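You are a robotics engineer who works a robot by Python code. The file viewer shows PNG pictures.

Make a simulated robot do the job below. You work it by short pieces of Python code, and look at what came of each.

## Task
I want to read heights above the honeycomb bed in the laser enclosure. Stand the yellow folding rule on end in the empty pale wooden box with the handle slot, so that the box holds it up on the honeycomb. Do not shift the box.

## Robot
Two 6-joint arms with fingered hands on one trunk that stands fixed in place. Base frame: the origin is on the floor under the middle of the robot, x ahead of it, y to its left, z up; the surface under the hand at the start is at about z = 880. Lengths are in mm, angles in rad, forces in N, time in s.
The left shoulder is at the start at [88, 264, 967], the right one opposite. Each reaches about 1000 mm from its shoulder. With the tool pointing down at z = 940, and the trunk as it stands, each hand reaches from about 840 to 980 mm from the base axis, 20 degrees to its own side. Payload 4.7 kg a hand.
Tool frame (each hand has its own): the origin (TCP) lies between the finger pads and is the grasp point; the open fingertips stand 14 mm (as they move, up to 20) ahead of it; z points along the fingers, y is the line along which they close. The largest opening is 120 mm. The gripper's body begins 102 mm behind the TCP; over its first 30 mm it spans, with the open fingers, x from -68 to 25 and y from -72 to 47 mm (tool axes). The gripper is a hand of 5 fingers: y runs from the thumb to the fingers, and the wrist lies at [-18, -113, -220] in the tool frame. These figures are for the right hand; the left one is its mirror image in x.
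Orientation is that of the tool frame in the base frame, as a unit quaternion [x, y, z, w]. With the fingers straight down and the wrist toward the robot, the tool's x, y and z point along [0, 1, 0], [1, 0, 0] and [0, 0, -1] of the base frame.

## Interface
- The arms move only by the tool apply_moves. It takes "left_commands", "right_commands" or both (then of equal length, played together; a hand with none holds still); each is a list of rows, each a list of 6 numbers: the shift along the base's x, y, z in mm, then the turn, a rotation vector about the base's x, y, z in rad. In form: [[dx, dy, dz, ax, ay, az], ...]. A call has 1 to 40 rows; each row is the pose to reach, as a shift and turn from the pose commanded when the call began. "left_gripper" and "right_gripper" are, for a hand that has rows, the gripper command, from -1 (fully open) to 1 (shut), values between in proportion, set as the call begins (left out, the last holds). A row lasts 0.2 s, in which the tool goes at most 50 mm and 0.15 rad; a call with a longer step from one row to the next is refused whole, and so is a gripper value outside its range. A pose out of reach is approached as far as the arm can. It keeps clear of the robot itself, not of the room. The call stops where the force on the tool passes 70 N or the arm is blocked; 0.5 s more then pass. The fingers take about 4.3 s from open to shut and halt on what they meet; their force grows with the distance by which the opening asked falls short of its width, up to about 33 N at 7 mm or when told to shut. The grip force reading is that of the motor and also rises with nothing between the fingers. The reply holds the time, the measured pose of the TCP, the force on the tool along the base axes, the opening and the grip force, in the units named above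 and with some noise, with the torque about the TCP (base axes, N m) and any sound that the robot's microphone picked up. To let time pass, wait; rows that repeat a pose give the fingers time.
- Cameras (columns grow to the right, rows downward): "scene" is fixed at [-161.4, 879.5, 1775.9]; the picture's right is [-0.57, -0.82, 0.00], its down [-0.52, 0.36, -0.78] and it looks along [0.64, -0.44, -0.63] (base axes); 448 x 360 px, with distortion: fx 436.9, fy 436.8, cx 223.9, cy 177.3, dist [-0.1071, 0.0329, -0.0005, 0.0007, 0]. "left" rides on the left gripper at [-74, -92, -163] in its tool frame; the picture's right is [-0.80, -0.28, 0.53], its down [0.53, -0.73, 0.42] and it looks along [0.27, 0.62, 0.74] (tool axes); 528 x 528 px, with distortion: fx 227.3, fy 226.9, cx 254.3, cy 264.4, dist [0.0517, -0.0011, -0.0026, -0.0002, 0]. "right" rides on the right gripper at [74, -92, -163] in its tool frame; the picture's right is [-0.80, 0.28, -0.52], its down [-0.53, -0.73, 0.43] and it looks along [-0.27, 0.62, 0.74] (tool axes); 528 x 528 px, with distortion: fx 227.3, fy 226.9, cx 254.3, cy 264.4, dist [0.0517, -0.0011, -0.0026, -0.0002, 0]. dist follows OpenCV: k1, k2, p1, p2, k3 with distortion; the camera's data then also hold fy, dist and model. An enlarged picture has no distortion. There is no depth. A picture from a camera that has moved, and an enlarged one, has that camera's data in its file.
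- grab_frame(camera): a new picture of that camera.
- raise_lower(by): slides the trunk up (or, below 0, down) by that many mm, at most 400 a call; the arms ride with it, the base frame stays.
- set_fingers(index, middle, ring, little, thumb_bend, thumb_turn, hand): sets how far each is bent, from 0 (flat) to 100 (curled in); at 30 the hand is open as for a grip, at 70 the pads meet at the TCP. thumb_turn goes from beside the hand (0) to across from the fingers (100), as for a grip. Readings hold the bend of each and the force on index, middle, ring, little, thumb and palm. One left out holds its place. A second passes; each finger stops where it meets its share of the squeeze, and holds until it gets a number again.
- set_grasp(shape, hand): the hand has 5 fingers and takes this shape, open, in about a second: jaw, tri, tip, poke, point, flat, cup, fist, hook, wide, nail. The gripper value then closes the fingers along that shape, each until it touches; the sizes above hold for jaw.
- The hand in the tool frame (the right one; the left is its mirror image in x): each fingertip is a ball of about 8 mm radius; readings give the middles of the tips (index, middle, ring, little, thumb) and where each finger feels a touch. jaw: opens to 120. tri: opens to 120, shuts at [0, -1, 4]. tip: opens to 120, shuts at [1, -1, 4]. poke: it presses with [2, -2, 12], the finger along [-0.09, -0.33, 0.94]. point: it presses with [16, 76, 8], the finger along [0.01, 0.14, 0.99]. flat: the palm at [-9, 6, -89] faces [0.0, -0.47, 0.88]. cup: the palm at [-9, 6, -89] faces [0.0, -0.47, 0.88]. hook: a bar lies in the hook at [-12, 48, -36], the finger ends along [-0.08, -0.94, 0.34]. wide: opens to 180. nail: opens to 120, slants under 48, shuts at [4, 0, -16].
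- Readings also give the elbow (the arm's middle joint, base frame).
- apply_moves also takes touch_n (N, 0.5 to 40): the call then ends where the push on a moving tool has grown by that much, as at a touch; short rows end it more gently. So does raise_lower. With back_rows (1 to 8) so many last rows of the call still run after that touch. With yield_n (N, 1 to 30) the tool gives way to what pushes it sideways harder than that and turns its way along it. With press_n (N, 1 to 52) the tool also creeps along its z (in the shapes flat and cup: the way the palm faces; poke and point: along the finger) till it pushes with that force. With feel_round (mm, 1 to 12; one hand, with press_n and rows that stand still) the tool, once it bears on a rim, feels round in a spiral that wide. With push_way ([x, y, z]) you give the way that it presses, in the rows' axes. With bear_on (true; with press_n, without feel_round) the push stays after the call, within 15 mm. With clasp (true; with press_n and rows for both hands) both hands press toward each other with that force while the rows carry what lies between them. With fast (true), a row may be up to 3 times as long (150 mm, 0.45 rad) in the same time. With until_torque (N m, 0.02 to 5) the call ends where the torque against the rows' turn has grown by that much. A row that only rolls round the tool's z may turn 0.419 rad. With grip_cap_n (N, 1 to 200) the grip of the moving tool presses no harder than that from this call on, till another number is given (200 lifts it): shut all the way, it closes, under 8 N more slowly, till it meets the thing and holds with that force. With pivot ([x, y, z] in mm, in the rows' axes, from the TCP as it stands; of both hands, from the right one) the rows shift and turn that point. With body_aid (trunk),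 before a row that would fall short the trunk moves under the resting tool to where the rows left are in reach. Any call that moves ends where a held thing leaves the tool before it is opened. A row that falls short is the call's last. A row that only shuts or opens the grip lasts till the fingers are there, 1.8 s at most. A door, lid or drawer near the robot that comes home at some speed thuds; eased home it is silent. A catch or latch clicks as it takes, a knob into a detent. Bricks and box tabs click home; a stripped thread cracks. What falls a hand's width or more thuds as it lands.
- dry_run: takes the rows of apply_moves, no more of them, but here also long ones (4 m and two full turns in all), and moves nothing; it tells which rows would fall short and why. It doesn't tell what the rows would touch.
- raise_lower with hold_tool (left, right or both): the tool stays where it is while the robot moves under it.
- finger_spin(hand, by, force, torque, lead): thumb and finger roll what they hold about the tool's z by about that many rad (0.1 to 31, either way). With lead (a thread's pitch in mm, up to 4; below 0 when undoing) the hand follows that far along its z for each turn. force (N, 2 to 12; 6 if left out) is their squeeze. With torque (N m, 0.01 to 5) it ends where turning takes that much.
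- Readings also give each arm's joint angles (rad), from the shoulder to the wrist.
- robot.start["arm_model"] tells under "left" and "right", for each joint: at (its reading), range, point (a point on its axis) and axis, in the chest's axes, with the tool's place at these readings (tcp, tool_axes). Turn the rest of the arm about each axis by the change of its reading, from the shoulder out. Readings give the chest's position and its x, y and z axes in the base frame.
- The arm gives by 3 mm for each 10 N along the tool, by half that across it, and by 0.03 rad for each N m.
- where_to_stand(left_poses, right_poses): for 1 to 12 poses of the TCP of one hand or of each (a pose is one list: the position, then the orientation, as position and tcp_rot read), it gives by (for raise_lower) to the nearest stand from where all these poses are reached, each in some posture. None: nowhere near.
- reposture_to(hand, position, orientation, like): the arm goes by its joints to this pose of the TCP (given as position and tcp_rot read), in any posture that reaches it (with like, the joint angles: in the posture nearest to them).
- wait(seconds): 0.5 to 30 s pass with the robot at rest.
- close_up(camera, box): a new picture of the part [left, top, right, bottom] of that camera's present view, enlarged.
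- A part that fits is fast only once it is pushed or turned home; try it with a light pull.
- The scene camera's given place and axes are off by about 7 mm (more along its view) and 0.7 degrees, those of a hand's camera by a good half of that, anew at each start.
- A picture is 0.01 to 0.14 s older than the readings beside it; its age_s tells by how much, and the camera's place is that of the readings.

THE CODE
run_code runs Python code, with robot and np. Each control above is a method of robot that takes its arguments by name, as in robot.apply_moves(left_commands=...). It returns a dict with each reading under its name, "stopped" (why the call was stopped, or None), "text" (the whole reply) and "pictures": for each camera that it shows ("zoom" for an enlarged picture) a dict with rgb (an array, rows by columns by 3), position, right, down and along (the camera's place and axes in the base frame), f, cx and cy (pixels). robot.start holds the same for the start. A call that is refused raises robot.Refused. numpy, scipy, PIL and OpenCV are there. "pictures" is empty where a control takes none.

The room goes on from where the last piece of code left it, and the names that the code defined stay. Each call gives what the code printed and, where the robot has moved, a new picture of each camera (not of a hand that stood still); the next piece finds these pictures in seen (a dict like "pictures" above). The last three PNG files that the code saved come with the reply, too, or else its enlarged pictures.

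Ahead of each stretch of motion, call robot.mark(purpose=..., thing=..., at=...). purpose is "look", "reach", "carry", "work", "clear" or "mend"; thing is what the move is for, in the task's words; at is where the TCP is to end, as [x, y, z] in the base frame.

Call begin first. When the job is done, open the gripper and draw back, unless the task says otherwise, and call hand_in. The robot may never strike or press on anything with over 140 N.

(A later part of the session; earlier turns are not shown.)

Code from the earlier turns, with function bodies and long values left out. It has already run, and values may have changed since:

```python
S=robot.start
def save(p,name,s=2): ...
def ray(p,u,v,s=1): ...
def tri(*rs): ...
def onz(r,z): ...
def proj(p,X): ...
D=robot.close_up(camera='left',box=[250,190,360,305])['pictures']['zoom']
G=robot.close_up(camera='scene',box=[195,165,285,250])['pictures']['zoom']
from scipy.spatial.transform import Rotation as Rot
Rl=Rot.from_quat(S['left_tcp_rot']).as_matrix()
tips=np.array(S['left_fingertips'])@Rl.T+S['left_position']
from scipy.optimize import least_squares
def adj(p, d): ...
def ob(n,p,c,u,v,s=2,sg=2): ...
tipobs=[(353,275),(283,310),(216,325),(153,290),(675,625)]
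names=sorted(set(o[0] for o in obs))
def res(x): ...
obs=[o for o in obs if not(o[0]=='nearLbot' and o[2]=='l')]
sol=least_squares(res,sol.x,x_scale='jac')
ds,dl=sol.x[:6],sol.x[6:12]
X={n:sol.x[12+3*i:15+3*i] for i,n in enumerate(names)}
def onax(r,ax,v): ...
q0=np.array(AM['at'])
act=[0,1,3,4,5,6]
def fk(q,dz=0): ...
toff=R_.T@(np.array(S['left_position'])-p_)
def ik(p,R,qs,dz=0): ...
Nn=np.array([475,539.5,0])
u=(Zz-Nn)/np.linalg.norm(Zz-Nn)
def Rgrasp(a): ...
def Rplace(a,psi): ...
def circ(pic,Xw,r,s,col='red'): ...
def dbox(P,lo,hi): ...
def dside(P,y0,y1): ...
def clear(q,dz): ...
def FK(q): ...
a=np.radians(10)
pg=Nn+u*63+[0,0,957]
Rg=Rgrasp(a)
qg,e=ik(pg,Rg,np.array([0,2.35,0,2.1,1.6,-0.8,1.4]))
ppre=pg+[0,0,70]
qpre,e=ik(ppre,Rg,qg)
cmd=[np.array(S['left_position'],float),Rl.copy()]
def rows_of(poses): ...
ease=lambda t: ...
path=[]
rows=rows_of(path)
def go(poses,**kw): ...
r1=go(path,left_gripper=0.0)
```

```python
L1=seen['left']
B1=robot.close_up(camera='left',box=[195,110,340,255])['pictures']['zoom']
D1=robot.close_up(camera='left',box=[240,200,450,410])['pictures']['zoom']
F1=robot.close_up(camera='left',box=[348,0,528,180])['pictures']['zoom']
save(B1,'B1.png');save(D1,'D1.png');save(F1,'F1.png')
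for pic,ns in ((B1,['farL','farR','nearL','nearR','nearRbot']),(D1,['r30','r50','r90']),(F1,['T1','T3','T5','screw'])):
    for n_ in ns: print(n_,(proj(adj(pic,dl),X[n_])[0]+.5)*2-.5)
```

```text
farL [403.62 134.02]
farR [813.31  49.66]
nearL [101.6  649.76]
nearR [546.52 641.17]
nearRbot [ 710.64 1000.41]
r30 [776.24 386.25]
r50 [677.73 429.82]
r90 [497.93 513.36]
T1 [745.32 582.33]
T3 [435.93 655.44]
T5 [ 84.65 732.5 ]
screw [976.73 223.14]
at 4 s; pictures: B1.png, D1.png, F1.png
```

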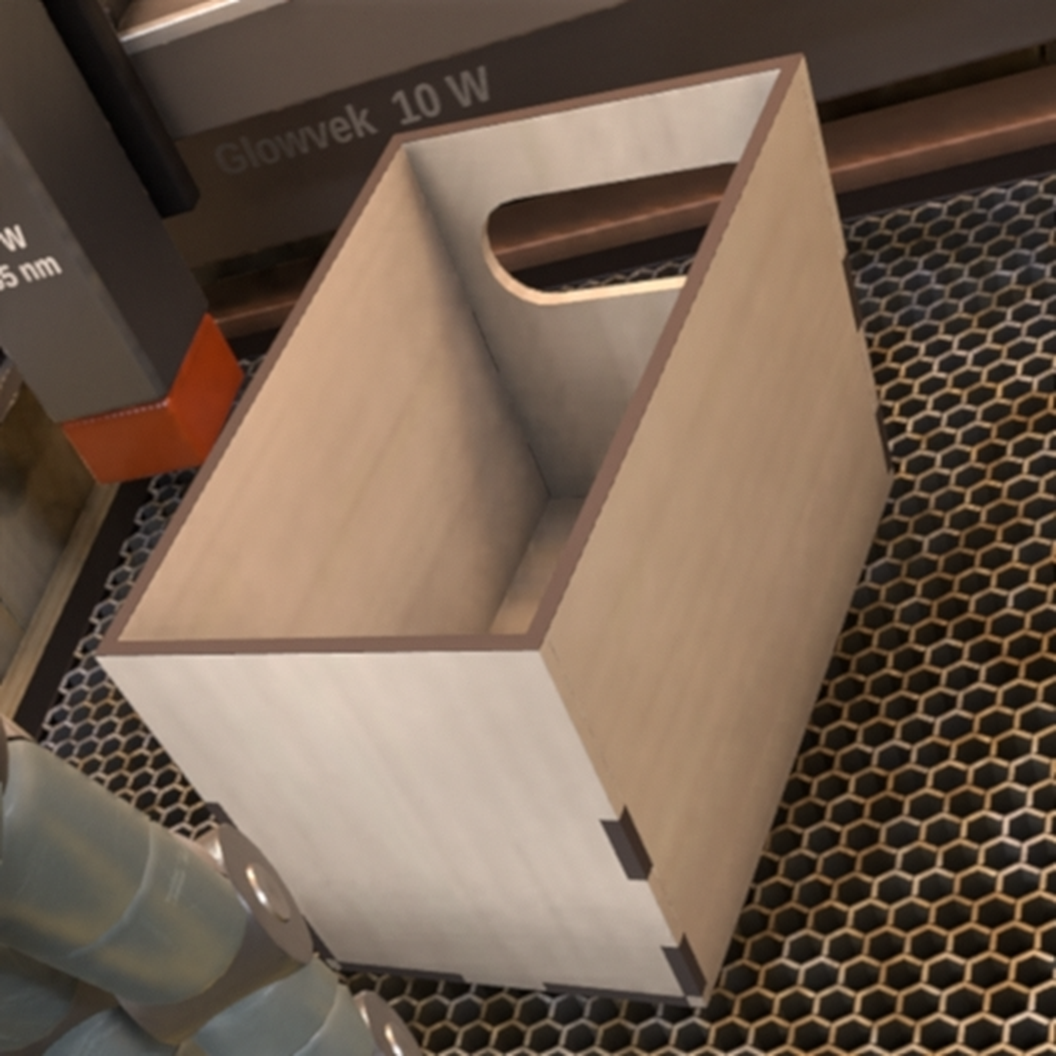

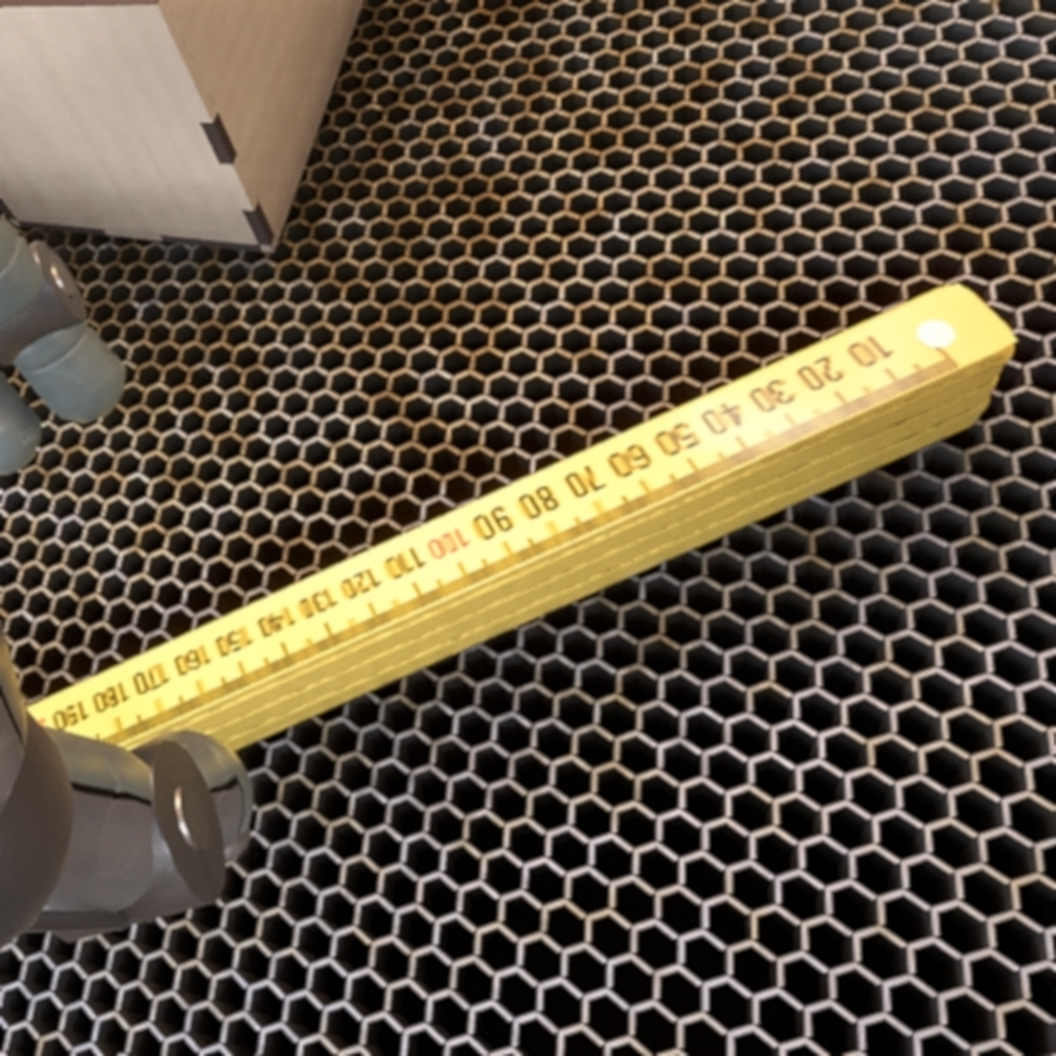

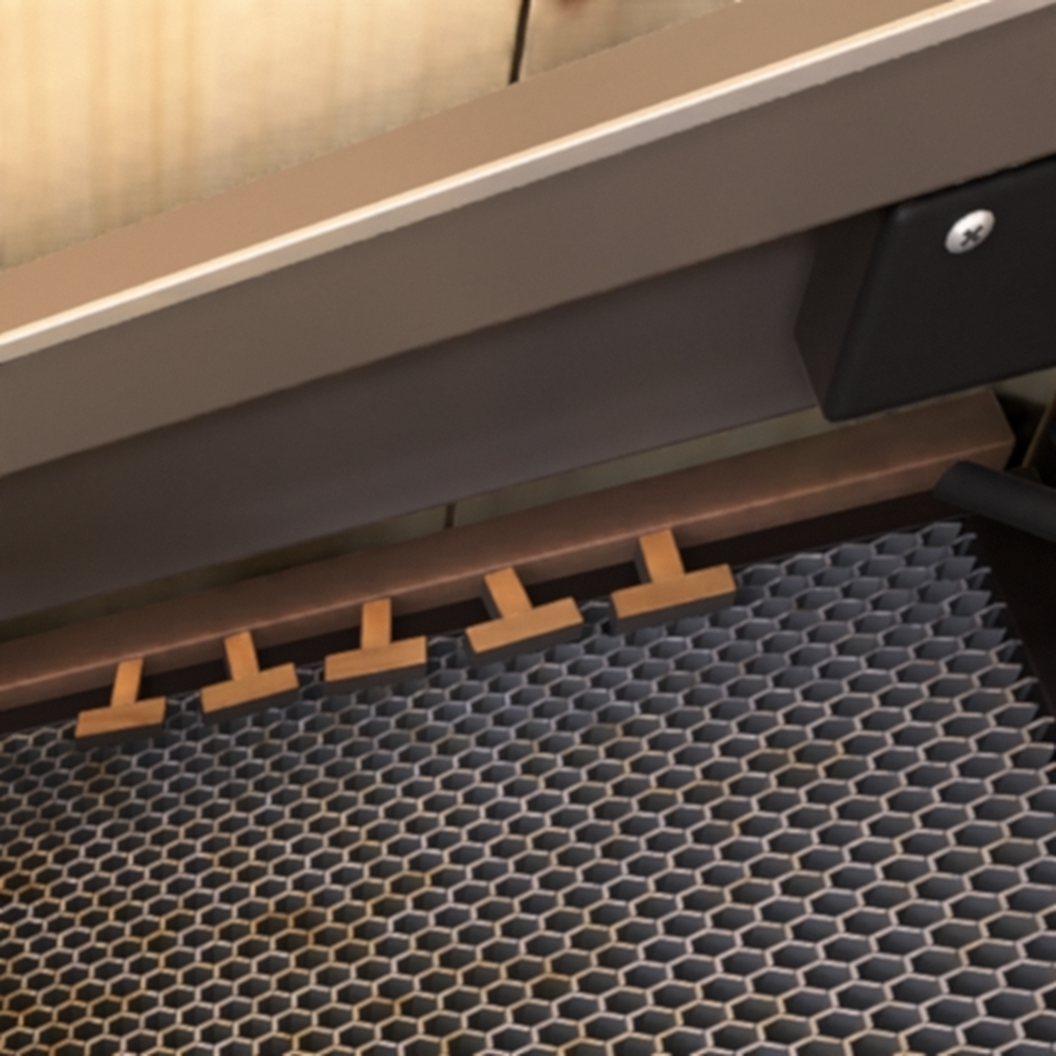

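```python
for n_,uv in dict(farL=(395,135),farR=(804,53),nearL=(97,657),nearR=(541,650),nearRbot=(705,1009)).items(): ob(n_,B1,'l1',*uv)
for n_,uv in dict(r30=(770,397),r50=(675,441),r90=(492,523)).items(): ob(n_,D1,'l1',*uv,2,3)
for n_,uv in dict(T1=(736,589),T3=(427,661),T5=(76,737),screw=(969,231)).items(): ob(n_,F1,'l1',*uv)
NP=len(names)
def res2(x):
    e0,e1=x[-12:-6],x[-6:]
    d={'s':x[:6],'l':x[6:12]+e0,'l1':x[6:12]+e1};X={n:x[12+3*i:15+3*i] for i,n in enumerate(names)}
    sg_=np.array([.4,.4,.4,.0015,.0015,.0015])
    r=list(d['s']/np.array([4,4,7,.007,.007,.007]))+list(x[6:12]/np.array([2.3,2.3,4,.004,.004,.004]))+list(e0/sg_)+list(e1/sg_)
    for n,p,c,u_,v,s,sg in obs:
        r+=list(((proj(adj(p,d[c]),X[n])[0]+.5)*s-.5-[u_,v])/sg)
    r+=list((((proj(adj(G,d['s']),tips)+.5)*2-.5-np.array(tipobs))/6).ravel())
    for n in ('farR','nearR','nearL'): r.append((X[n][2]-X['farL'][2])/.4)
    r+=list((X['nearR']-X['nearRbot'])[:2]/.5)+list((X['nearL']-X['nearLbot'])[:2]/.5)+[(X['nearRbot'][2]-X['nearLbot'][2])/.5]
    for n in ('r90','r50','r30'): r.append((X[n][2]-X['r210'][2])/.4)
    for n in ('T3','T5'): r.append((X[n][2]-X['T1'][2])/.4)
    return np.array(r)
sol2=least_squares(res2,np.r_[sol.x,np.zeros(12)],x_scale='jac')
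ds,dl=sol2.x[:6],sol2.x[6:12];e0,e1=sol2.x[-12:-6],sol2.x[-6:]
X={n_:sol2.x[12+3*i:15+3*i] for i,n_ in enumerate(names)}
print(sol2.cost,ds[:3],np.degrees(ds[3:]),dl[:3],np.degrees(dl[3:]),e1[:3],np.degrees(e1[3:]))
cov=np.linalg.inv(sol2.jac.T@sol2.jac)
for i,n_ in enumerate(names): print(n_,X[n_],np.sqrt(np.diag(cov))[12+3*i:15+3*i])
zt=X['r210'][2]
cs=[onz(ray(adj(D,dl+e0),*uv,2),zt) for uv in [(722,70),(785,85),(210,935),(265,963)]];print(np.array(cs))
print([onz(ray(adj(D1,dl+e1),*uv,2),zt) for uv in [(962,280),(1022,336),(30,707),(150,742)]])
print(cmd[0],r1['left_position'],Rot.from_matrix(Rot.from_quat(r1['left_tcp_rot']).as_matrix()@cmd[1].T).as_rotvec()*1000)
```

```text
13.649781364503724 [ 0.99 -6.6   4.56] [ 0.51 -0.46 -0.29] [-0.83 -1.2   3.87] [-0.23  0.03  0.32] [-0.02 -0.13  0.08] [-0.    0.06  0.04]
T1 [879.85 281.42 935.29] [3.41 2.   2.66]
T3 [878.15 342.94 935.36] [3.37 1.84 2.67]
T5 [879.1  425.97 935.16] [3.29 1.71 2.65]
farL [ 798.9   571.75 1031.57] [2.56 1.43 2.06]
farR [ 786.75  480.43 1031.78] [2.53 1.46 2.09]
knot [ 935.82  325.7  1045.81] [4.41 2.25 2.91]
nearL [ 649.85  591.77 1031.39] [1.98 1.2  2.04]
nearLbot [649.74 591.64 931.37] [2.02 1.24 2.34]
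nearR [ 637.84  500.79 1031.51] [1.93 1.19 2.04]
nearRbot [637.66 500.87 931.43] [1.95 1.21 2.31]
r210 [484.46 529.33 965.61] [1.79 1.18 2.3 ]
r30 [579.21 379.77 965.59] [2.07 1.45 2.32]
r50 [568.55 396.68 965.62] [2.01 1.39 2.32]
r90 [547.67 429.6  965.61] [1.9  1.29 2.31]
rail [ 927.07  202.89 1029.87] [4.96 2.69 3.16]
screw [ 857.41  268.61 1009.64] [3.83 2.14 2.68]
[[607.24 347.66 965.61]
 [592.14 339.63 965.61]
 [480.23 544.04 965.61]
 [467.03 534.86 965.61]]
[array([606.23, 346.95, 965.61]), array([593.8 , 338.82, 965.61]), array([495.  , 522.73, 965.61]), array([492.57, 493.23, 965.61])]
[ 509.12  486.54 1027.  ] [507.8, 486.3, 1030.3] [1.65 0.35 2.01]
at 4 s; pictures: none, as the robot has not moved
```

```python
Nn=(cs[2]+cs[3])/2;Zz=(cs[0]+cs[1])/2;Lr=np.linalg.norm(Zz-Nn);u=(Zz-Nn)/Lr;n=np.array([-u[1],u[0],0])
cmd[0]=np.array(r1['left_position'],float)
pg=Nn+u*63;pg[2]=955;Rg=Rgrasp(a);print(pg,Lr)
p0=cmd[0].copy()
r2=go([(p0+(pg-p0)*ease(t),Rg) for t in np.linspace(0,1,7)[1:]],left_gripper=-0.0+0.33)
if r2['stopped'] is None and np.linalg.norm(r2['left_force'])<5:
    r3=go([(pg,Rg)],left_gripper=1.0)
```

```text
[507.73 486.48 955.  ] 232.8795556340144
max step 18.12783864953567 0.00037559978358248265
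t: 5.3
left_position: [506.1, 483.8, 953.8]
left_tcp_rot: [0.476, 0.875, -0.041, 0.075]
left_force: [0.7, -0.4, -0.5]
left_wrist_torque: [0.02, -0.03, 0.02]
left_finger_gap: 40.3
left_gripper_force: 0.1
left_shape: jaw
left_bend: [57.0, 57.0, 57.0, 57.0, 57.0, 100.0]
left_finger forces: [0.1, 0.0, 0.0, 0.1, 0.0, 0.0]
left_fingertips: [[-6.6, 29.5, 5.1], [12.8, 29.3, 5.5], [32.9, 28.8, 0.1], [49.7, 32.6, -15.4], [-0.3, -29.0, 3.2]]
left_joint angles: [0.141, 2.246, 0.0, 2.164, 1.609, -0.953, 1.405]
left_elbow: [83.6, 598.6, 1229.6]
left joints allow a turn about the tool's z of: [0.175, -0.349]
trunk travel left (down, up): [-435.0, 505.0]
chest position: [4.2, 2.3, 959.2]
chest axes: [[1.0, 0.0, -0.0037], [0.0, 1.0, -0.0024], [0.0037, 0.0024, 1.0]]
max step 0.0 0.0
t: 7.2
left_position: [505.9, 483.7, 953.6]
left_tcp_rot: [0.476, 0.875, -0.041, 0.075]
left_force: [-0.4, 0.0, 0.4]
left_mean force: [0.24, 0.11, 0.27]
left_wrist_torque: [-0.01, -0.03, -0.08]
left_finger_gap: 9.5
left_gripper_force: 32.9
left_shape: jaw
left_bend: [66.0, 68.0, 69.0, 70.0, 65.0, 100.0]
left_finger forces: [18.0, 8.9, 3.2, 0.0, 30.2, 0.0]
left_fingertips: [[-7.1, 13.8, 5.0], [13.4, 13.2, 3.6], [33.4, 11.9, 0.2], [50.0, 10.8, -14.6], [-1.4, -14.7, 3.0]]
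left_touch: [[-6.9, 9.3, 4.7], [12.2, 6.7, 3.9], [31.4, 4.9, -0.1], -, [-2.1, -9.2, 3.2]]
left_joint angles: [0.141, 2.244, 0.0, 2.166, 1.607, -0.955, 1.405]
left_elbow: [82.7, 597.5, 1227.0]
left joints allow a turn about the tool's z of: [0.175, -0.349]
trunk travel left (down, up): [-435.0, 505.0]
chest position: [4.2, 2.3, 959.2]
chest axes: [[1.0, 0.0, -0.0036], [0.0, 1.0, -0.0024], [0.0036, 0.0024, 1.0]]
at 7 s; pictures: scene, left
```

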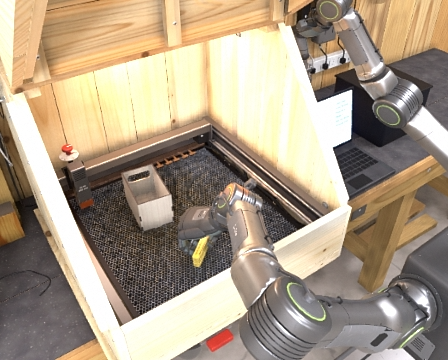

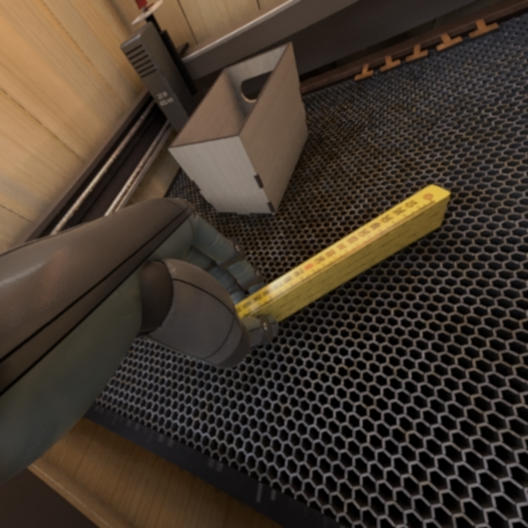

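```python
L2=seen['left']
D2=robot.close_up(camera='left',box=[230,140,460,370])['pictures']['zoom'];save(D2,'D2.png')
C2=robot.close_up(camera='scene',box=[170,190,255,275])['pictures']['zoom'];save(C2,'C2.png')
B2=robot.close_up(camera='left',box=[150,35,335,220])['pictures']['zoom'];save(B2,'B2.png')
for n_ in ['farL','farR','nearL','nearR','nearRbot']: print(n_,(proj(adj(B2,dl),X[n_])[0]+.5)*2-.5)
```

```text
farL [428.74 190.71]
farR [801.6   50.51]
nearL [103.86 624.15]
nearR [505.76 546.56]
nearRbot [712.72 994.15]
at 7 s; pictures: D2.png, C2.png, B2.png
```

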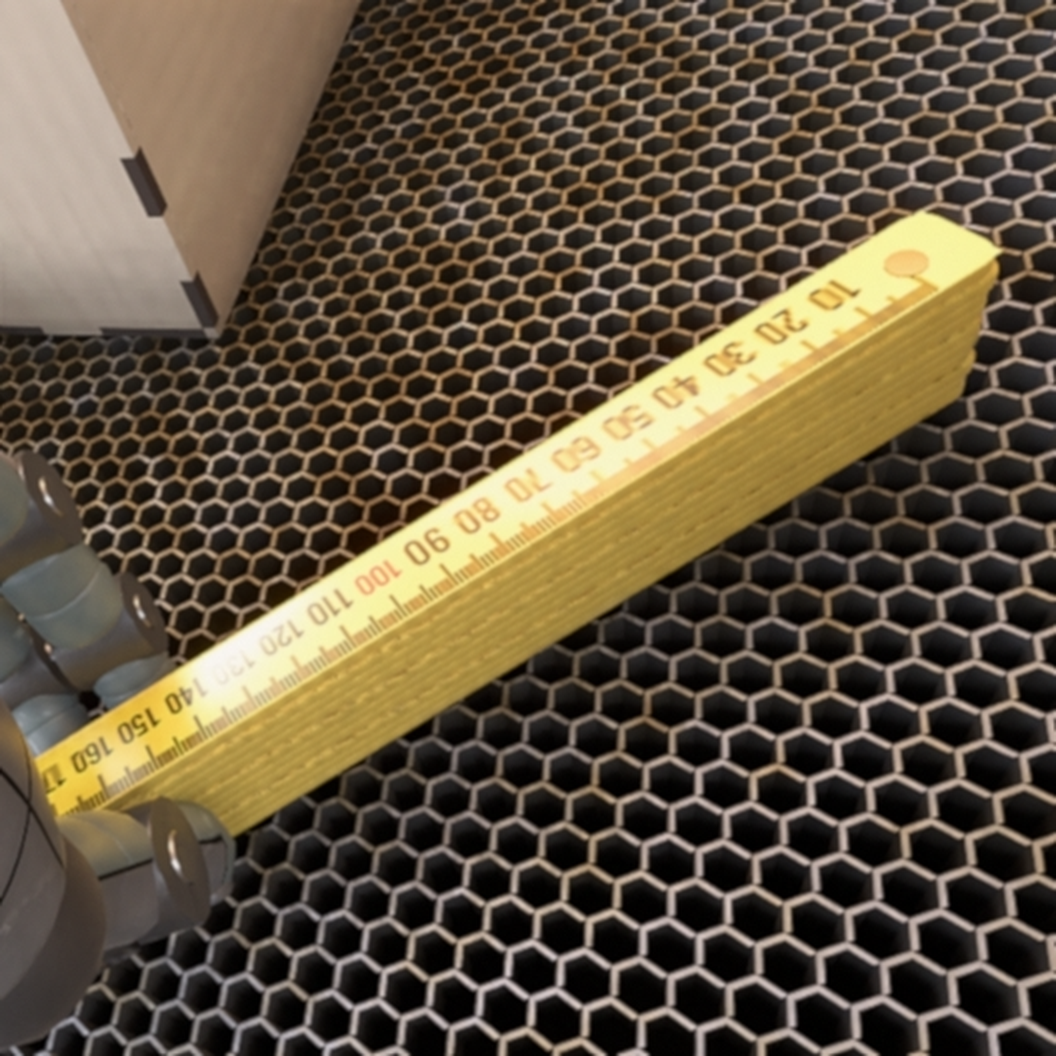

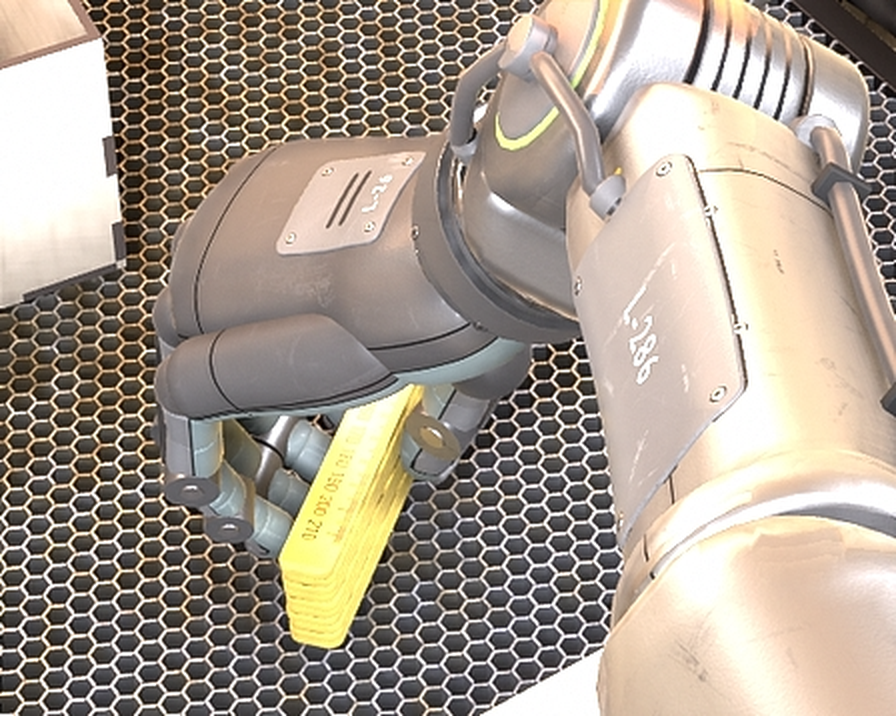

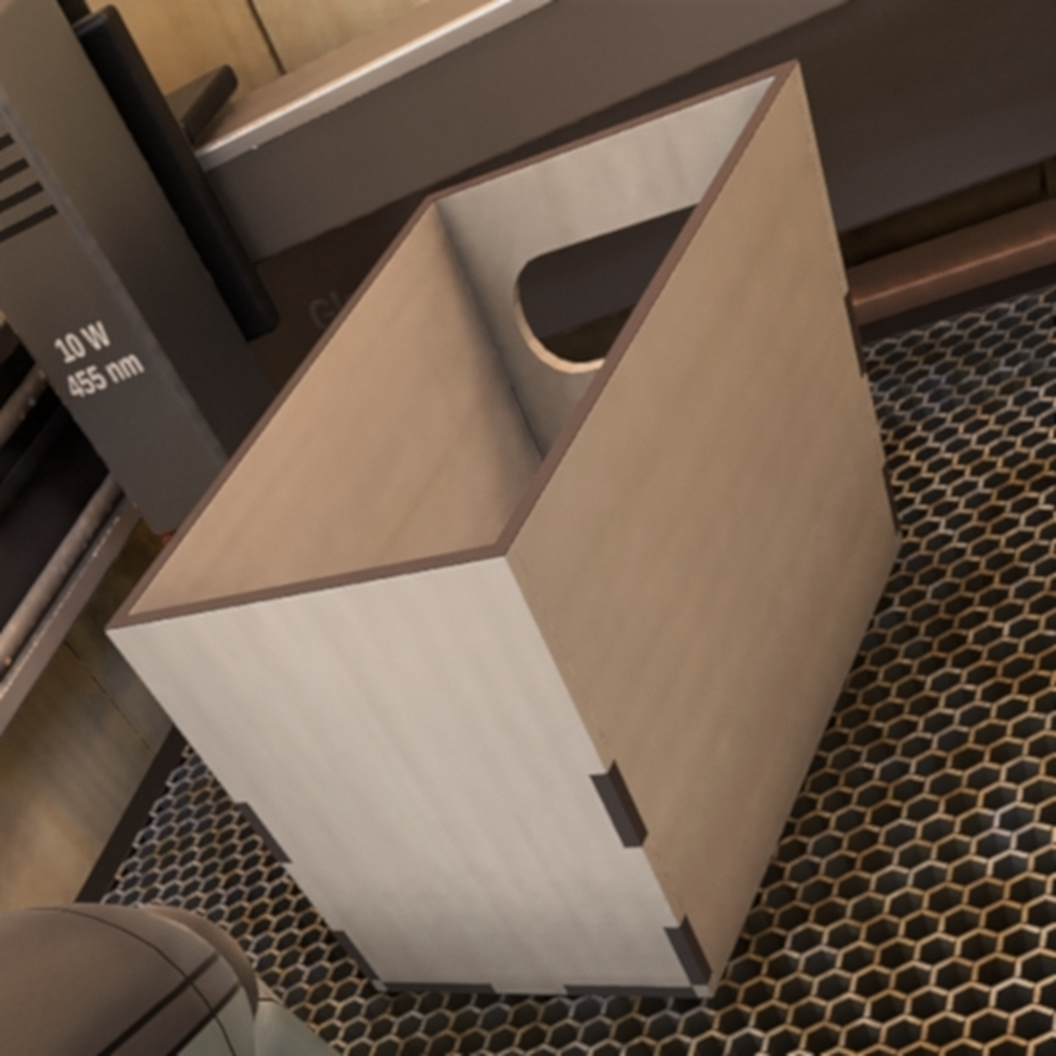

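```python
for n_,uv in dict(farL=(427,196),farR=(797,59),nearL=(105,631),nearR=(507,555),nearRbot=(712,999),nearLbot=(378,993)).items(): ob(n_,B2,'l2',*uv)
def res3(x):
    e0,e1,e2=x[-18:-12],x[-12:-6],x[-6:]
    d={'s':x[:6],'l':x[6:12]+e0,'l1':x[6:12]+e1,'l2':x[6:12]+e2};X={n:x[12+3*i:15+3*i] for i,n in enumerate(names)}
    sg_=np.array([.4,.4,.4,.0015,.0015,.0015])
    r=list(d['s']/np.array([4,4,7,.007,.007,.007]))+list(x[6:12]/np.array([2.3,2.3,4,.004,.004,.004]))+list(e0/sg_)+list(e1/sg_)+list(e2/sg_)
    for n,p,c,u_,v,s,sg in obs:
        r+=list(((proj(adj(p,d[c]),X[n])[0]+.5)*s-.5-[u_,v])/sg)
    r+=list((((proj(adj(G,d['s']),tips)+.5)*2-.5-np.array(tipobs))/6).ravel())
    for n in ('farR','nearR','nearL'): r.append((X[n][2]-X['farL'][2])/.4)
    r+=list((X['nearR']-X['nearRbot'])[:2]/.5)+list((X['nearL']-X['nearLbot'])[:2]/.5)+[(X['nearRbot'][2]-X['nearLbot'][2])/.5]
    for n in ('r90','r50','r30'): r.append((X[n][2]-X['r210'][2])/.4)
    for n in ('T3','T5'): r.append((X[n][2]-X['T1'][2])/.4)
    return np.array(r)
sol3=least_squares(res3,np.r_[sol2.x,np.zeros(6)],x_scale='jac')
ds,dl=sol3.x[:6],sol3.x[6:12];e0,e1,e2=sol3.x[-18:-12],sol3.x[-12:-6],sol3.x[-6:]
X={n_:sol3.x[12+3*i:15+3*i] for i,n_ in enumerate(names)}
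print(sol3.cost,dl[:3],np.degrees(dl[3:]))
for n_ in ['farL','farR','nearL','nearR','nearRbot','r210','r30']: print(n_,X[n_])
zt=X['r210'][2];zb=X['nearRbot'][2];Hr=zt-zb
cs=[onz(ray(adj(D,dl+e0),*uv,2),zt) for uv in [(722,70),(785,85),(210,935),(265,963)]]
Nn=(cs[2]+cs[3])/2;Zz=(cs[0]+cs[1])/2;Lr=np.linalg.norm(Zz-Nn);u=(Zz-Nn)/Lr
Rr0=np.stack([-u,np.cross([0,0,1],-u),[0,0,1]],1);or0=Zz-[0,0,Hr/2]
M={k:Rr0.T@(X[k]-or0) for k in ('r30','r50','r90','r210')}
M['zf']=np.array([0,-8,Hr/2]);M['zn']=np.array([0,8,Hr/2]);M['znb']=np.array([1,8,-Hr/2]);M['r160']=M['r90']+(M['r210']-M['r90'])*70/120
print(M,Hr,Lr)
def fitrule(ob_,o,R,extra=None):
    def f(x):
        Rr=Rot.from_rotvec(x[3:]).as_matrix()@R
        r=np.concatenate([((proj(p,o+x[:3]+Rr@M[k])[0]+.5)*2-.5-uv)/3 for k,p,uv in ob_]+[x[:3]/20,x[3:]/.1])
        return r if extra is None else np.r_[r,extra(o+x[:3],Rr)]
    s=least_squares(f,np.zeros(6),x_scale='jac');print('fit',s.cost,s.x[:3],np.degrees(s.x[3:]))
    return o+s.x[:3],Rot.from_rotvec(s.x[3:]).as_matrix()@R
d2=adj(D2,dl+e2);c2=adj(C2,ds)
o_,R_=fitrule([('r30',d2,(730,358)),('r50',d2,(629,424)),('r90',d2,(427,547)),('r160',d2,(93,753)),('zf',d2,(924,207)),('zn',d2,(1004,250)),('znb',d2,(963,392)),('r210',c2,(308,527))],or0,Rr0)
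def pose(r): return np.array(r['left_position'],float),Rot.from_quat(r['left_tcp_rot']).as_matrix()
pt,Rt=pose(r3);oT=Rt.T@(o_-pt);RT=Rt.T@R_
print(o_,R_,oT,RT)
```

```text
15.647349231827471 [-0.34 -1.71  3.46] [-0.29  0.03  0.34]
farL [ 799.49  571.79 1030.93]
farR [ 787.19  480.4  1031.15]
nearL [ 650.29  591.81 1030.71]
nearR [ 638.38  500.6  1030.76]
nearRbot [638.12 500.74 930.42]
r210 [484.7  529.19 964.69]
r30 [579.66 379.27 964.67]
{'r30': array([41.5 , -2.31, 17.12]), 'r50': array([61.55, -2.5 , 17.14]), 'r90': array([100.65,  -2.75,  17.14]), 'r210': array([218.97,  -3.64,  17.14]), 'zf': array([ 0.  , -8.  , 17.14]), 'zn': array([ 0.  ,  8.  , 17.14]), 'znb': array([  1.  ,   8.  , -17.14]), 'r160': array([169.67,  -3.27,  17.14])} 34.273533359457474 233.40003797340407
fit 3.8128718464004137 [15.06  9.22  0.07] [-1.56  1.91  6.43]
[615.24 352.35 947.63] [[-0.63 -0.77  0.03]
 [ 0.77 -0.63  0.03]
 [-0.    0.04  1.  ]] [-166.18   20.44   34.79] [[ 0.98 -0.12 -0.16]
 [-0.11 -0.99  0.04]
 [-0.17 -0.02 -0.99]]
at 7 s; pictures: none, as the robot has not moved
```

```python
bx=(X['farR']+X['farL']-X['nearR']-X['nearL']);bx[2]=0;bx/=np.linalg.norm(bx);by=np.array([-bx[1],bx[0],0]);up=np.array([0,0,1.]);bo=np.r_[X['nearR'][:2],0]
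RB=np.stack([bx,by,up],1)
def tool_for(fx,fy,fz,lean,leanx=0):
    Rr=Rot.from_rotvec(bx*np.radians(lean)).as_matrix()@Rot.from_rotvec(-by*np.radians(leanx)).as_matrix()@np.stack([up,by,-bx],1)
    R=Rr@RT.T;return bo+RB@[fx,fy,fz]-R@oT,R
def rulepts(p,R):
    g=np.array([[s,y,z] for s in np.linspace(0,Lr,12) for y in (-8.5,8.5) for z in (-17,17)])
    return p+(oT+g@RT.T)@R.T
def rclear(p,R):
    Q=rulepts(p,R);return round(dbox((Q-bo)@RB,[0,0,930],[151,93,1031]).min()),round(Q[:,2].min()-930.4),round(Q[:,1].min()-190)
qn=np.array(r3['left_joint angles']);p_,R_,_,_=fk(qn);print('model off',R_.T@(pt-p_),toff,Rot.from_matrix(Rt@R_.T).as_rotvec())
cmd[0],cmd[1]=pt.copy(),Rt.copy()
qg,_=ik(pt,Rt,qn)
pa,Ra=tool_for(38,40,1056,2)
qa,e=ik(pa,Ra,np.array([-.4,2.4,0,1.2,.8,1.1,.1]));print(pa,qa,e,clear(qa,0))
pf,Rf=tool_for(34,28,935,8);qf,e=ik(pf,Rf,qa);print(pf,qf,e,clear(qf,0))
ql,_=ik(pt+[0,0,130],Rt,qg)
pb,Rb=tool_for(15,-20,1075,-8);qb,e=ik(pb,Rb,qa);print(ql,qb,e)
def bez(t): return (1-t)**3*qg+3*t*(1-t)**2*ql+3*t*t*(1-t)*qb+t**3*qa
ts=np.linspace(0,1,300);PP=[FK(bez(t)) for t in ts]
cost=np.r_[0,np.cumsum([np.hypot(np.linalg.norm(b[0]-a_[0])/35,Rot.from_matrix(b[1]@a_[1].T).magnitude()/.12) for a_,b in zip(PP,PP[1:])])]
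Nr=28;w=np.minimum(1,np.minimum(np.arange(1,Nr+1)/3.5,np.arange(Nr,0,-1)/4));w=np.cumsum(w)/w.sum()
tt=np.interp(w*cost[-1],cost,ts)
path=[FK(bez(t)) for t in tt]
for t,(p,R) in zip(tt,path): print(p.round(),bez(t),clear(bez(t),0),rclear(p,R))
print(robot.dry_run(left_commands=rows_of(path))['text'])
```

```text
model off [1.11 3.52 3.44] [3.98 3.57 3.9 ] [-0.  0.  0.]
[ 674.59  532.01 1226.85] [-0.38  2.47  0.    1.13  0.73  1.2   0.07] 5.015619985746336e-13 ('wr-left', 59, 0.317)
[ 666.63  502.98 1104.49] [-0.3   2.35  0.    1.52  0.63  0.88 -0.19] 5.8317602231767525e-12 ('wr-left', 91, 0.257)
[ 0.2   2.48  0.    1.9   2.06 -0.98  1.04] [-0.21  2.4   0.    1.29  0.72  1.08  0.19] 1.227777517890434e-12
[508. 486. 964.] [ 0.13  2.29  0.    2.14  1.66 -0.93  1.37] ('wr-front', 66, 0.22) (100, 10, 159)
[516. 490. 982.] [ 0.13  2.31  0.    2.1   1.69 -0.9   1.31] ('hand-front', 79, 0.24) (92, 28, 162)
[ 531.  496. 1004.] [ 0.13  2.34  0.    2.05  1.71 -0.85  1.25] ('hand-front', 97, 0.259) (78, 49, 164)
[ 550.  503. 1026.] [ 0.12  2.36  0.    2.    1.71 -0.79  1.18] ('wr-front', 115, 0.274) (61, 71, 166)
[ 568.  509. 1047.] [ 0.11  2.37  0.    1.96  1.69 -0.72  1.13] ('wr-front', 130, 0.282) (42, 91, 168)
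[ 585.  515. 1067.] [ 0.1   2.38  0.    1.92  1.67 -0.65  1.07] ('wr-front', 143, 0.283) (30, 112, 170)
[ 601.  522. 1087.] [ 0.09  2.39  0.    1.88  1.65 -0.58  1.02] ('wr-front', 155, 0.272) (39, 132, 173)
[ 615.  528. 1107.] [ 0.08  2.39  0.    1.85  1.62 -0.5   0.97] ('hand-roof', 162, 0.248) (52, 148, 175)
[ 629.  533. 1127.] [ 0.07  2.4   0.    1.81  1.59 -0.43  0.93] ('hand-roof', 146, 0.217) (69, 162, 179)
[ 642.  538. 1146.] [ 0.05  2.41  0.    1.78  1.55 -0.35  0.88] ('hand-roof', 129, 0.18) (86, 174, 182)
[ 653.  543. 1165.] [ 0.04  2.41  0.    1.75  1.51 -0.27  0.83] ('hand-roof', 114, 0.14) (102, 185, 186)
[ 663.  546. 1183.] [ 0.02  2.41  0.    1.71  1.47 -0.19  0.79] ('hand-roof', 98, 0.099) (115, 195, 190)
[ 672.  549. 1201.] [ 0.    2.42  0.    1.68  1.43 -0.11  0.74] ('hand-roof', 83, 0.055) (125, 203, 193)
[ 679.  550. 1218.] [-0.02  2.42  0.    1.64  1.39 -0.02  0.69] ('hand-roof', 69, 0.01) (133, 209, 197)
[ 685.  551. 1233.] [-0.03  2.42  0.    1.61  1.34  0.07  0.65] ('hand-roof', 56, 0.036) (137, 213, 201)
[ 690.  550. 1247.] [-0.05  2.42  0.    1.57  1.29  0.16  0.6 ] ('hand-roof', 46, 0.083) (137, 215, 206)
[ 693.  549. 1259.] [-0.08  2.43  0.    1.54  1.24  0.25  0.55] ('hand-roof', 38, 0.13) (133, 216, 211)
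[ 695.  546. 1268.] [-0.1   2.43  0.    1.5   1.19  0.35  0.51] ('hand-roof', 33, 0.178) (128, 214, 218)
[ 696.  543. 1275.] [-0.12  2.43  0.    1.46  1.13  0.45  0.46] ('hand-roof', 31, 0.223) (121, 210, 226)
[ 696.  539. 1278.] [-0.15  2.43  0.    1.43  1.08  0.55  0.41] ('hand-roof', 32, 0.265) (111, 204, 236)
[ 694.  535. 1279.] [-0.17  2.43  0.    1.39  1.02  0.65  0.36] ('hand-roof', 36, 0.297) (100, 196, 247)
[ 691.  532. 1275.] [-0.2   2.44  0.    1.35  0.96  0.75  0.31] ('hand-roof', 43, 0.316) (88, 186, 259)
[ 687.  529. 1269.] [-0.23  2.44  0.    1.31  0.9   0.85  0.26] ('hand-roof', 53, 0.324) (74, 174, 273)
[ 682.  527. 1260.] [-0.26  2.44  0.    1.26  0.85  0.95  0.21] ('hand-roof', 65, 0.325) (61, 161, 288)
[ 677.  526. 1248.] [-0.3   2.45  0.    1.22  0.79  1.05  0.16] ('wr-left', 75, 0.323) (47, 147, 304)
[ 674.  528. 1238.] [-0.33  2.46  0.    1.18  0.76  1.13  0.12] ('wr-left', 67, 0.32) (36, 136, 317)
[ 673.  530. 1230.] [-0.36  2.46  0.    1.15  0.74  1.18  0.09] ('wr-left', 62, 0.318) (28, 129, 326)
[ 675.  532. 1227.] [-0.38  2.47  0.    1.13  0.73  1.2   0.07] ('wr-left', 59, 0.317) (25, 125, 326)
max step 29.57361426599904 0.13049213266867493
every row is in reach
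left fingertips at the last pose, as now bent (base frame): [[677.0, 520.0, 1217.0], [679.0, 517.0, 1237.0], [679.0, 516.0, 1257.0], [667.0, 517.0, 1276.0], [681.0, 547.0, 1226.0]]
at 7 s; pictures: scene
```

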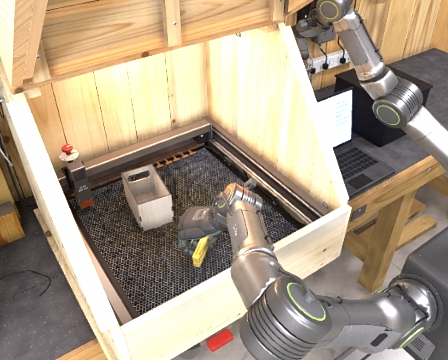

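```python
from math import comb
def bezq(CP,t):
    m=len(CP)-1;return sum(comb(m,i)*t**i*(1-t)**(m-i)*CP[i] for i in range(m+1))
def mkCP(x):
    CP=[qg]
    for i in range(3):
        q=np.zeros(7);q[act]=x[6*i:6*i+6];CP.append(q)
    return CP+[qa]
tq=np.linspace(0,1,17)
def fpath(x):
    CP=mkCP(x);Q=np.array([bezq(CP,t) for t in tq]);PR=[FK(q) for q in Q];P=np.array([p for p,R in PR])
    r=list((np.diff(P,axis=0)/40).ravel())+list((np.diff(Q,axis=0)*3).ravel())
    for t,q,(p,R) in zip(tq,Q,PR):
        Qp=np.vstack([rulepts(p,R),p+np.array([[50,50,-50],[0,55,-40],[30,30,0]])@R.T])
        d=dbox((Qp-bo)@RB,[0,0,930],[151,93,1031]).min()
        r+=[max(0,(55 if t<.7 else 55-100*(t-.7))-d)/6,max(0,p[2]-1240)/6,max(0,q[1]-2.5)*40,max(0,2.24-q[1])*40]
    r+=list((P[1]-P[0])[:2]/4)
    return np.array(r)
x0=np.concatenate([bez(t)[act] for t in (.25,.5,.75)])
so=least_squares(fpath,x0,max_nfev=25);CP=mkCP(so.x)
PP=[FK(bezq(CP,t)) for t in ts]
cost=np.r_[0,np.cumsum([np.hypot(np.linalg.norm(b[0]-a_[0])/35,Rot.from_matrix(b[1]@a_[1].T).magnitude()/.12) for a_,b in zip(PP,PP[1:])])]
tt=np.interp(w*cost[-1],cost,ts)
path=[FK(bezq(CP,t)) for t in tt]
for t,(p,R) in zip(tt,path): print(p.round(),bezq(CP,t),clear(bezq(CP,t),0),rclear(p,R))
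print(robot.dry_run(left_commands=rows_of(path))['text'])
```

```text
[505. 484. 958.] [ 0.13  2.28  0.    2.16  1.62 -0.93  1.39] ('wr-front', 59, 0.214) (105, 2, 155)
[505. 483. 968.] [ 0.14  2.31  0.    2.17  1.61 -0.92  1.35] ('wr-front', 64, 0.227) (107, 5, 151)
[506. 484. 982.] [ 0.16  2.34  0.    2.17  1.59 -0.91  1.3 ] ('hand-front', 70, 0.244) (108, 11, 147)
[511. 484. 998.] [ 0.17  2.36  0.    2.17  1.56 -0.88  1.24] ('hand-front', 78, 0.259) (105, 18, 142)
[ 520.  484. 1014.] [ 0.18  2.38  0.    2.17  1.53 -0.85  1.18] ('hand-front', 88, 0.269) (99, 26, 139)
[ 531.  485. 1029.] [ 0.19  2.39  0.    2.16  1.49 -0.8   1.13] ('wr-front', 97, 0.276) (90, 35, 137)
[ 543.  484. 1044.] [ 0.19  2.39  0.    2.14  1.44 -0.75  1.07] ('wr-front', 105, 0.277) (78, 44, 134)
[ 557.  484. 1058.] [ 0.19  2.39  0.    2.12  1.4  -0.69  1.02] ('cam-front', 108, 0.272) (65, 53, 133)
[ 572.  483. 1072.] [ 0.19  2.38  0.    2.1   1.35 -0.62  0.97] ('cam-front', 111, 0.258) (55, 63, 131)
[ 586.  482. 1085.] [ 0.18  2.36  0.    2.07  1.31 -0.54  0.92] ('cam-front', 113, 0.234) (52, 72, 131)
[ 600.  481. 1098.] [ 0.17  2.35  0.    2.04  1.26 -0.46  0.87] ('cam-front', 116, 0.201) (56, 80, 130)
[ 614.  481. 1111.] [ 0.15  2.34  0.    2.01  1.22 -0.37  0.82] ('cam-front', 118, 0.162) (60, 89, 130)
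[ 627.  481. 1124.] [ 0.13  2.32  0.    1.97  1.18 -0.27  0.77] ('cam-front', 121, 0.119) (69, 97, 132)
[ 638.  482. 1136.] [ 0.11  2.31  0.    1.93  1.15 -0.17  0.71] ('cam-front', 124, 0.072) (79, 104, 136)
[ 649.  484. 1149.] [ 0.09  2.3   0.    1.88  1.12 -0.05  0.66] ('cam-front', 127, 0.023) (87, 110, 142)
[ 657.  488. 1161.] [0.06 2.3  0.   1.83 1.09 0.06 0.6 ] ('hand-roof', 128, 0.026) (92, 116, 151)
[ 664.  492. 1173.] [0.02 2.29 0.   1.78 1.06 0.18 0.54] ('hand-roof', 120, 0.074) (95, 121, 161)
[ 669.  497. 1185.] [-0.01  2.3   0.    1.72  1.03  0.3   0.49] ('hand-roof', 112, 0.12) (95, 126, 174)
[ 673.  503. 1196.] [-0.05  2.31  0.    1.65  1.    0.43  0.43] ('hand-roof', 105, 0.163) (91, 129, 189)
[ 675.  508. 1206.] [-0.09  2.32  0.    1.59  0.98  0.54  0.37] ('hand-roof', 100, 0.202) (82, 131, 206)
[ 676.  514. 1215.] [-0.14  2.33  0.    1.52  0.95  0.66  0.32] ('hand-roof', 96, 0.237) (69, 133, 224)
[ 677.  518. 1222.] [-0.18  2.35  0.    1.45  0.92  0.77  0.27] ('hand-roof', 93, 0.267) (54, 134, 243)
[ 676.  522. 1227.] [-0.22  2.38  0.    1.38  0.88  0.88  0.22] ('wr-left', 82, 0.291) (40, 133, 263)
[ 676.  525. 1230.] [-0.27  2.4   0.    1.31  0.85  0.97  0.17] ('wr-left', 73, 0.308) (32, 132, 283)
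[ 675.  528. 1231.] [-0.31  2.43  0.    1.24  0.8   1.07  0.13] ('wr-left', 65, 0.317) (29, 130, 303)
[ 675.  530. 1229.] [-0.35  2.45  0.    1.18  0.77  1.13  0.1 ] ('wr-left', 62, 0.319) (27, 128, 319)
[ 675.  531. 1228.] [-0.37  2.47  0.    1.15  0.74  1.18  0.08] ('wr-left', 60, 0.318) (26, 126, 328)
[ 675.  532. 1227.] [-0.38  2.47  0.    1.13  0.73  1.2   0.07] ('wr-left', 59, 0.317) (25, 125, 326)
max step 19.91288830552198 0.12133394990381584
every row is in reach
left fingertips at the last pose, as now bent (base frame): [[677.0, 520.0, 1217.0], [679.0, 517.0, 1237.0], [679.0, 516.0, 1257.0], [667.0, 517.0, 1276.0], [681.0, 547.0, 1226.0]]
at 7 s; pictures: scene
```

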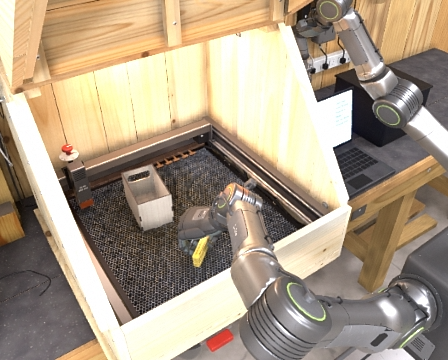

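```python
bump=np.interp(np.arange(1,29),[0,1,2,3,4,6,9,12,28],[0,4,10,16,20,20,10,0,0])
path2=[(p+[0,0,b],R) for (p,R),b in zip(path,bump)]
dr_=robot.dry_run(left_commands=rows_of(path2))['text'];print(dr_)
if 'every row is in reach' in dr_:
    robot.mark(purpose='carry',thing='yellow folding rule',at=pf.round().tolist())
    r4=go(path2)
```

```text
max step 20.84809980296215 0.12133394990381584
every row is in reach
left fingertips at the last pose, as now bent (base frame): [[677.0, 520.0, 1217.0], [679.0, 517.0, 1237.0], [679.0, 516.0, 1257.0], [667.0, 517.0, 1276.0], [681.0, 547.0, 1226.0]]
max step 20.84809980296215 0.12133394990381584
t: 13.5
left_position: [674.8, 532.7, 1226.9]
left_tcp_rot: [0.757, -0.113, 0.644, 0.002]
left_force: [-0.9, -0.2, -0.5]
left_wrist_torque: [0.04, 0.0, -0.04]
left_finger_gap: 6.6
left_gripper_force: 32.7
left_shape: jaw
left_bend: [65.0, 67.0, 69.0, 70.0, 66.0, 100.0]
left_finger forces: [16.8, 8.6, 4.2, 1.3, 30.6, 0.1]
left_fingertips: [[-8.4, 13.8, 4.9], [14.1, 11.8, 5.0], [33.1, 11.8, 1.5], [50.5, 9.1, -13.6], [0.1, -15.8, 2.7]]
left_touch: [[-9.6, 9.4, 5.0], [12.7, 7.3, 4.8], [31.5, 5.6, 0.8], [49.2, 3.2, -13.7], [1.2, -9.2, 2.7]]
left_joint angles: [-0.368, 2.485, 0.0, 1.131, 0.731, 1.19, 0.087]
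left_elbow: [180.1, 539.2, 1270.9]
left joints allow a turn about the tool's z of: [0.349, -2.269]
trunk travel left (down, up): [-435.0, 505.0]
chest position: [2.7, 1.5, 957.4]
chest axes: [[1.0, 0.0, -0.0042], [0.0, 1.0, -0.0027], [0.0042, 0.0027, 1.0]]
at 14 s; pictures: scene, left
```

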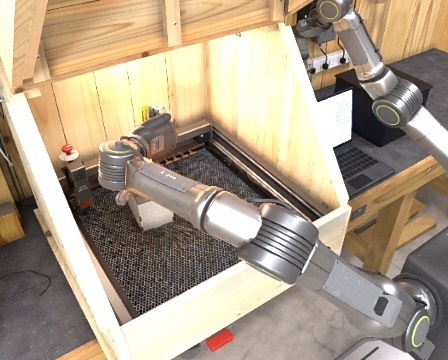

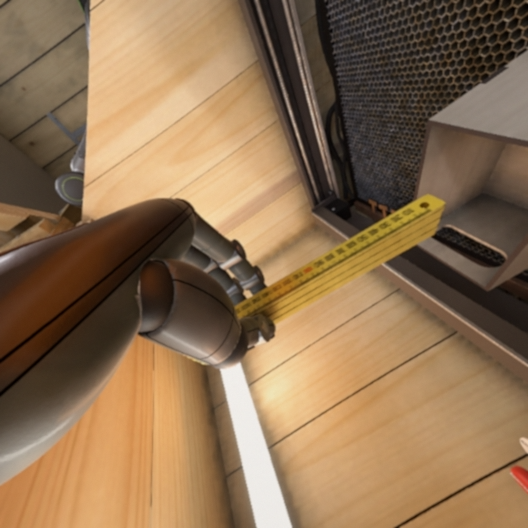

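```python
L3=seen['left']
D3=robot.close_up(camera='left',box=[230,140,460,370])['pictures']['zoom'];save(D3,'D3.png')
B3=robot.close_up(camera='left',box=[328,95,528,295])['pictures']['zoom'];save(B3,'B3.png')
A3=robot.close_up(camera='scene',box=[110,90,190,165])['pictures']['zoom'];save(A3,'A3.png')
for n_ in ['farL','farR','nearL','nearR']: print(n_,(proj(adj(B3,dl),X[n_])[0]+.5)*2-.5)
pt,Rt=pose(r4)
for k in M: print(k,(proj(adj(D3,dl),pt+Rt@(oT+RT@M[k]))[0]+.5)*2-.5)
print((proj(adj(A3,ds),rulepts(pt,Rt)[-4:])+.5)*2-.5)
```

```text
farL [ 870.02 1059.07]
farR [465.57 779.21]
nearL [1389.72  400.99]
nearR [566.45 171.46]
r30 [741.73 357.92]
r50 [636.68 422.24]
r90 [437.2  545.31]
r210 [-129.81  894.4 ]
zf [932.99 205.14]
zn [1020.56  248.15]
znb [972.29 392.99]
r160 [ 99.96 752.94]
[[400.05  96.49]
 [445.49 157.16]
 [333.27 109.57]
 [377.39 170.95]]
at 14 s; pictures: D3.png, B3.png, A3.png
```

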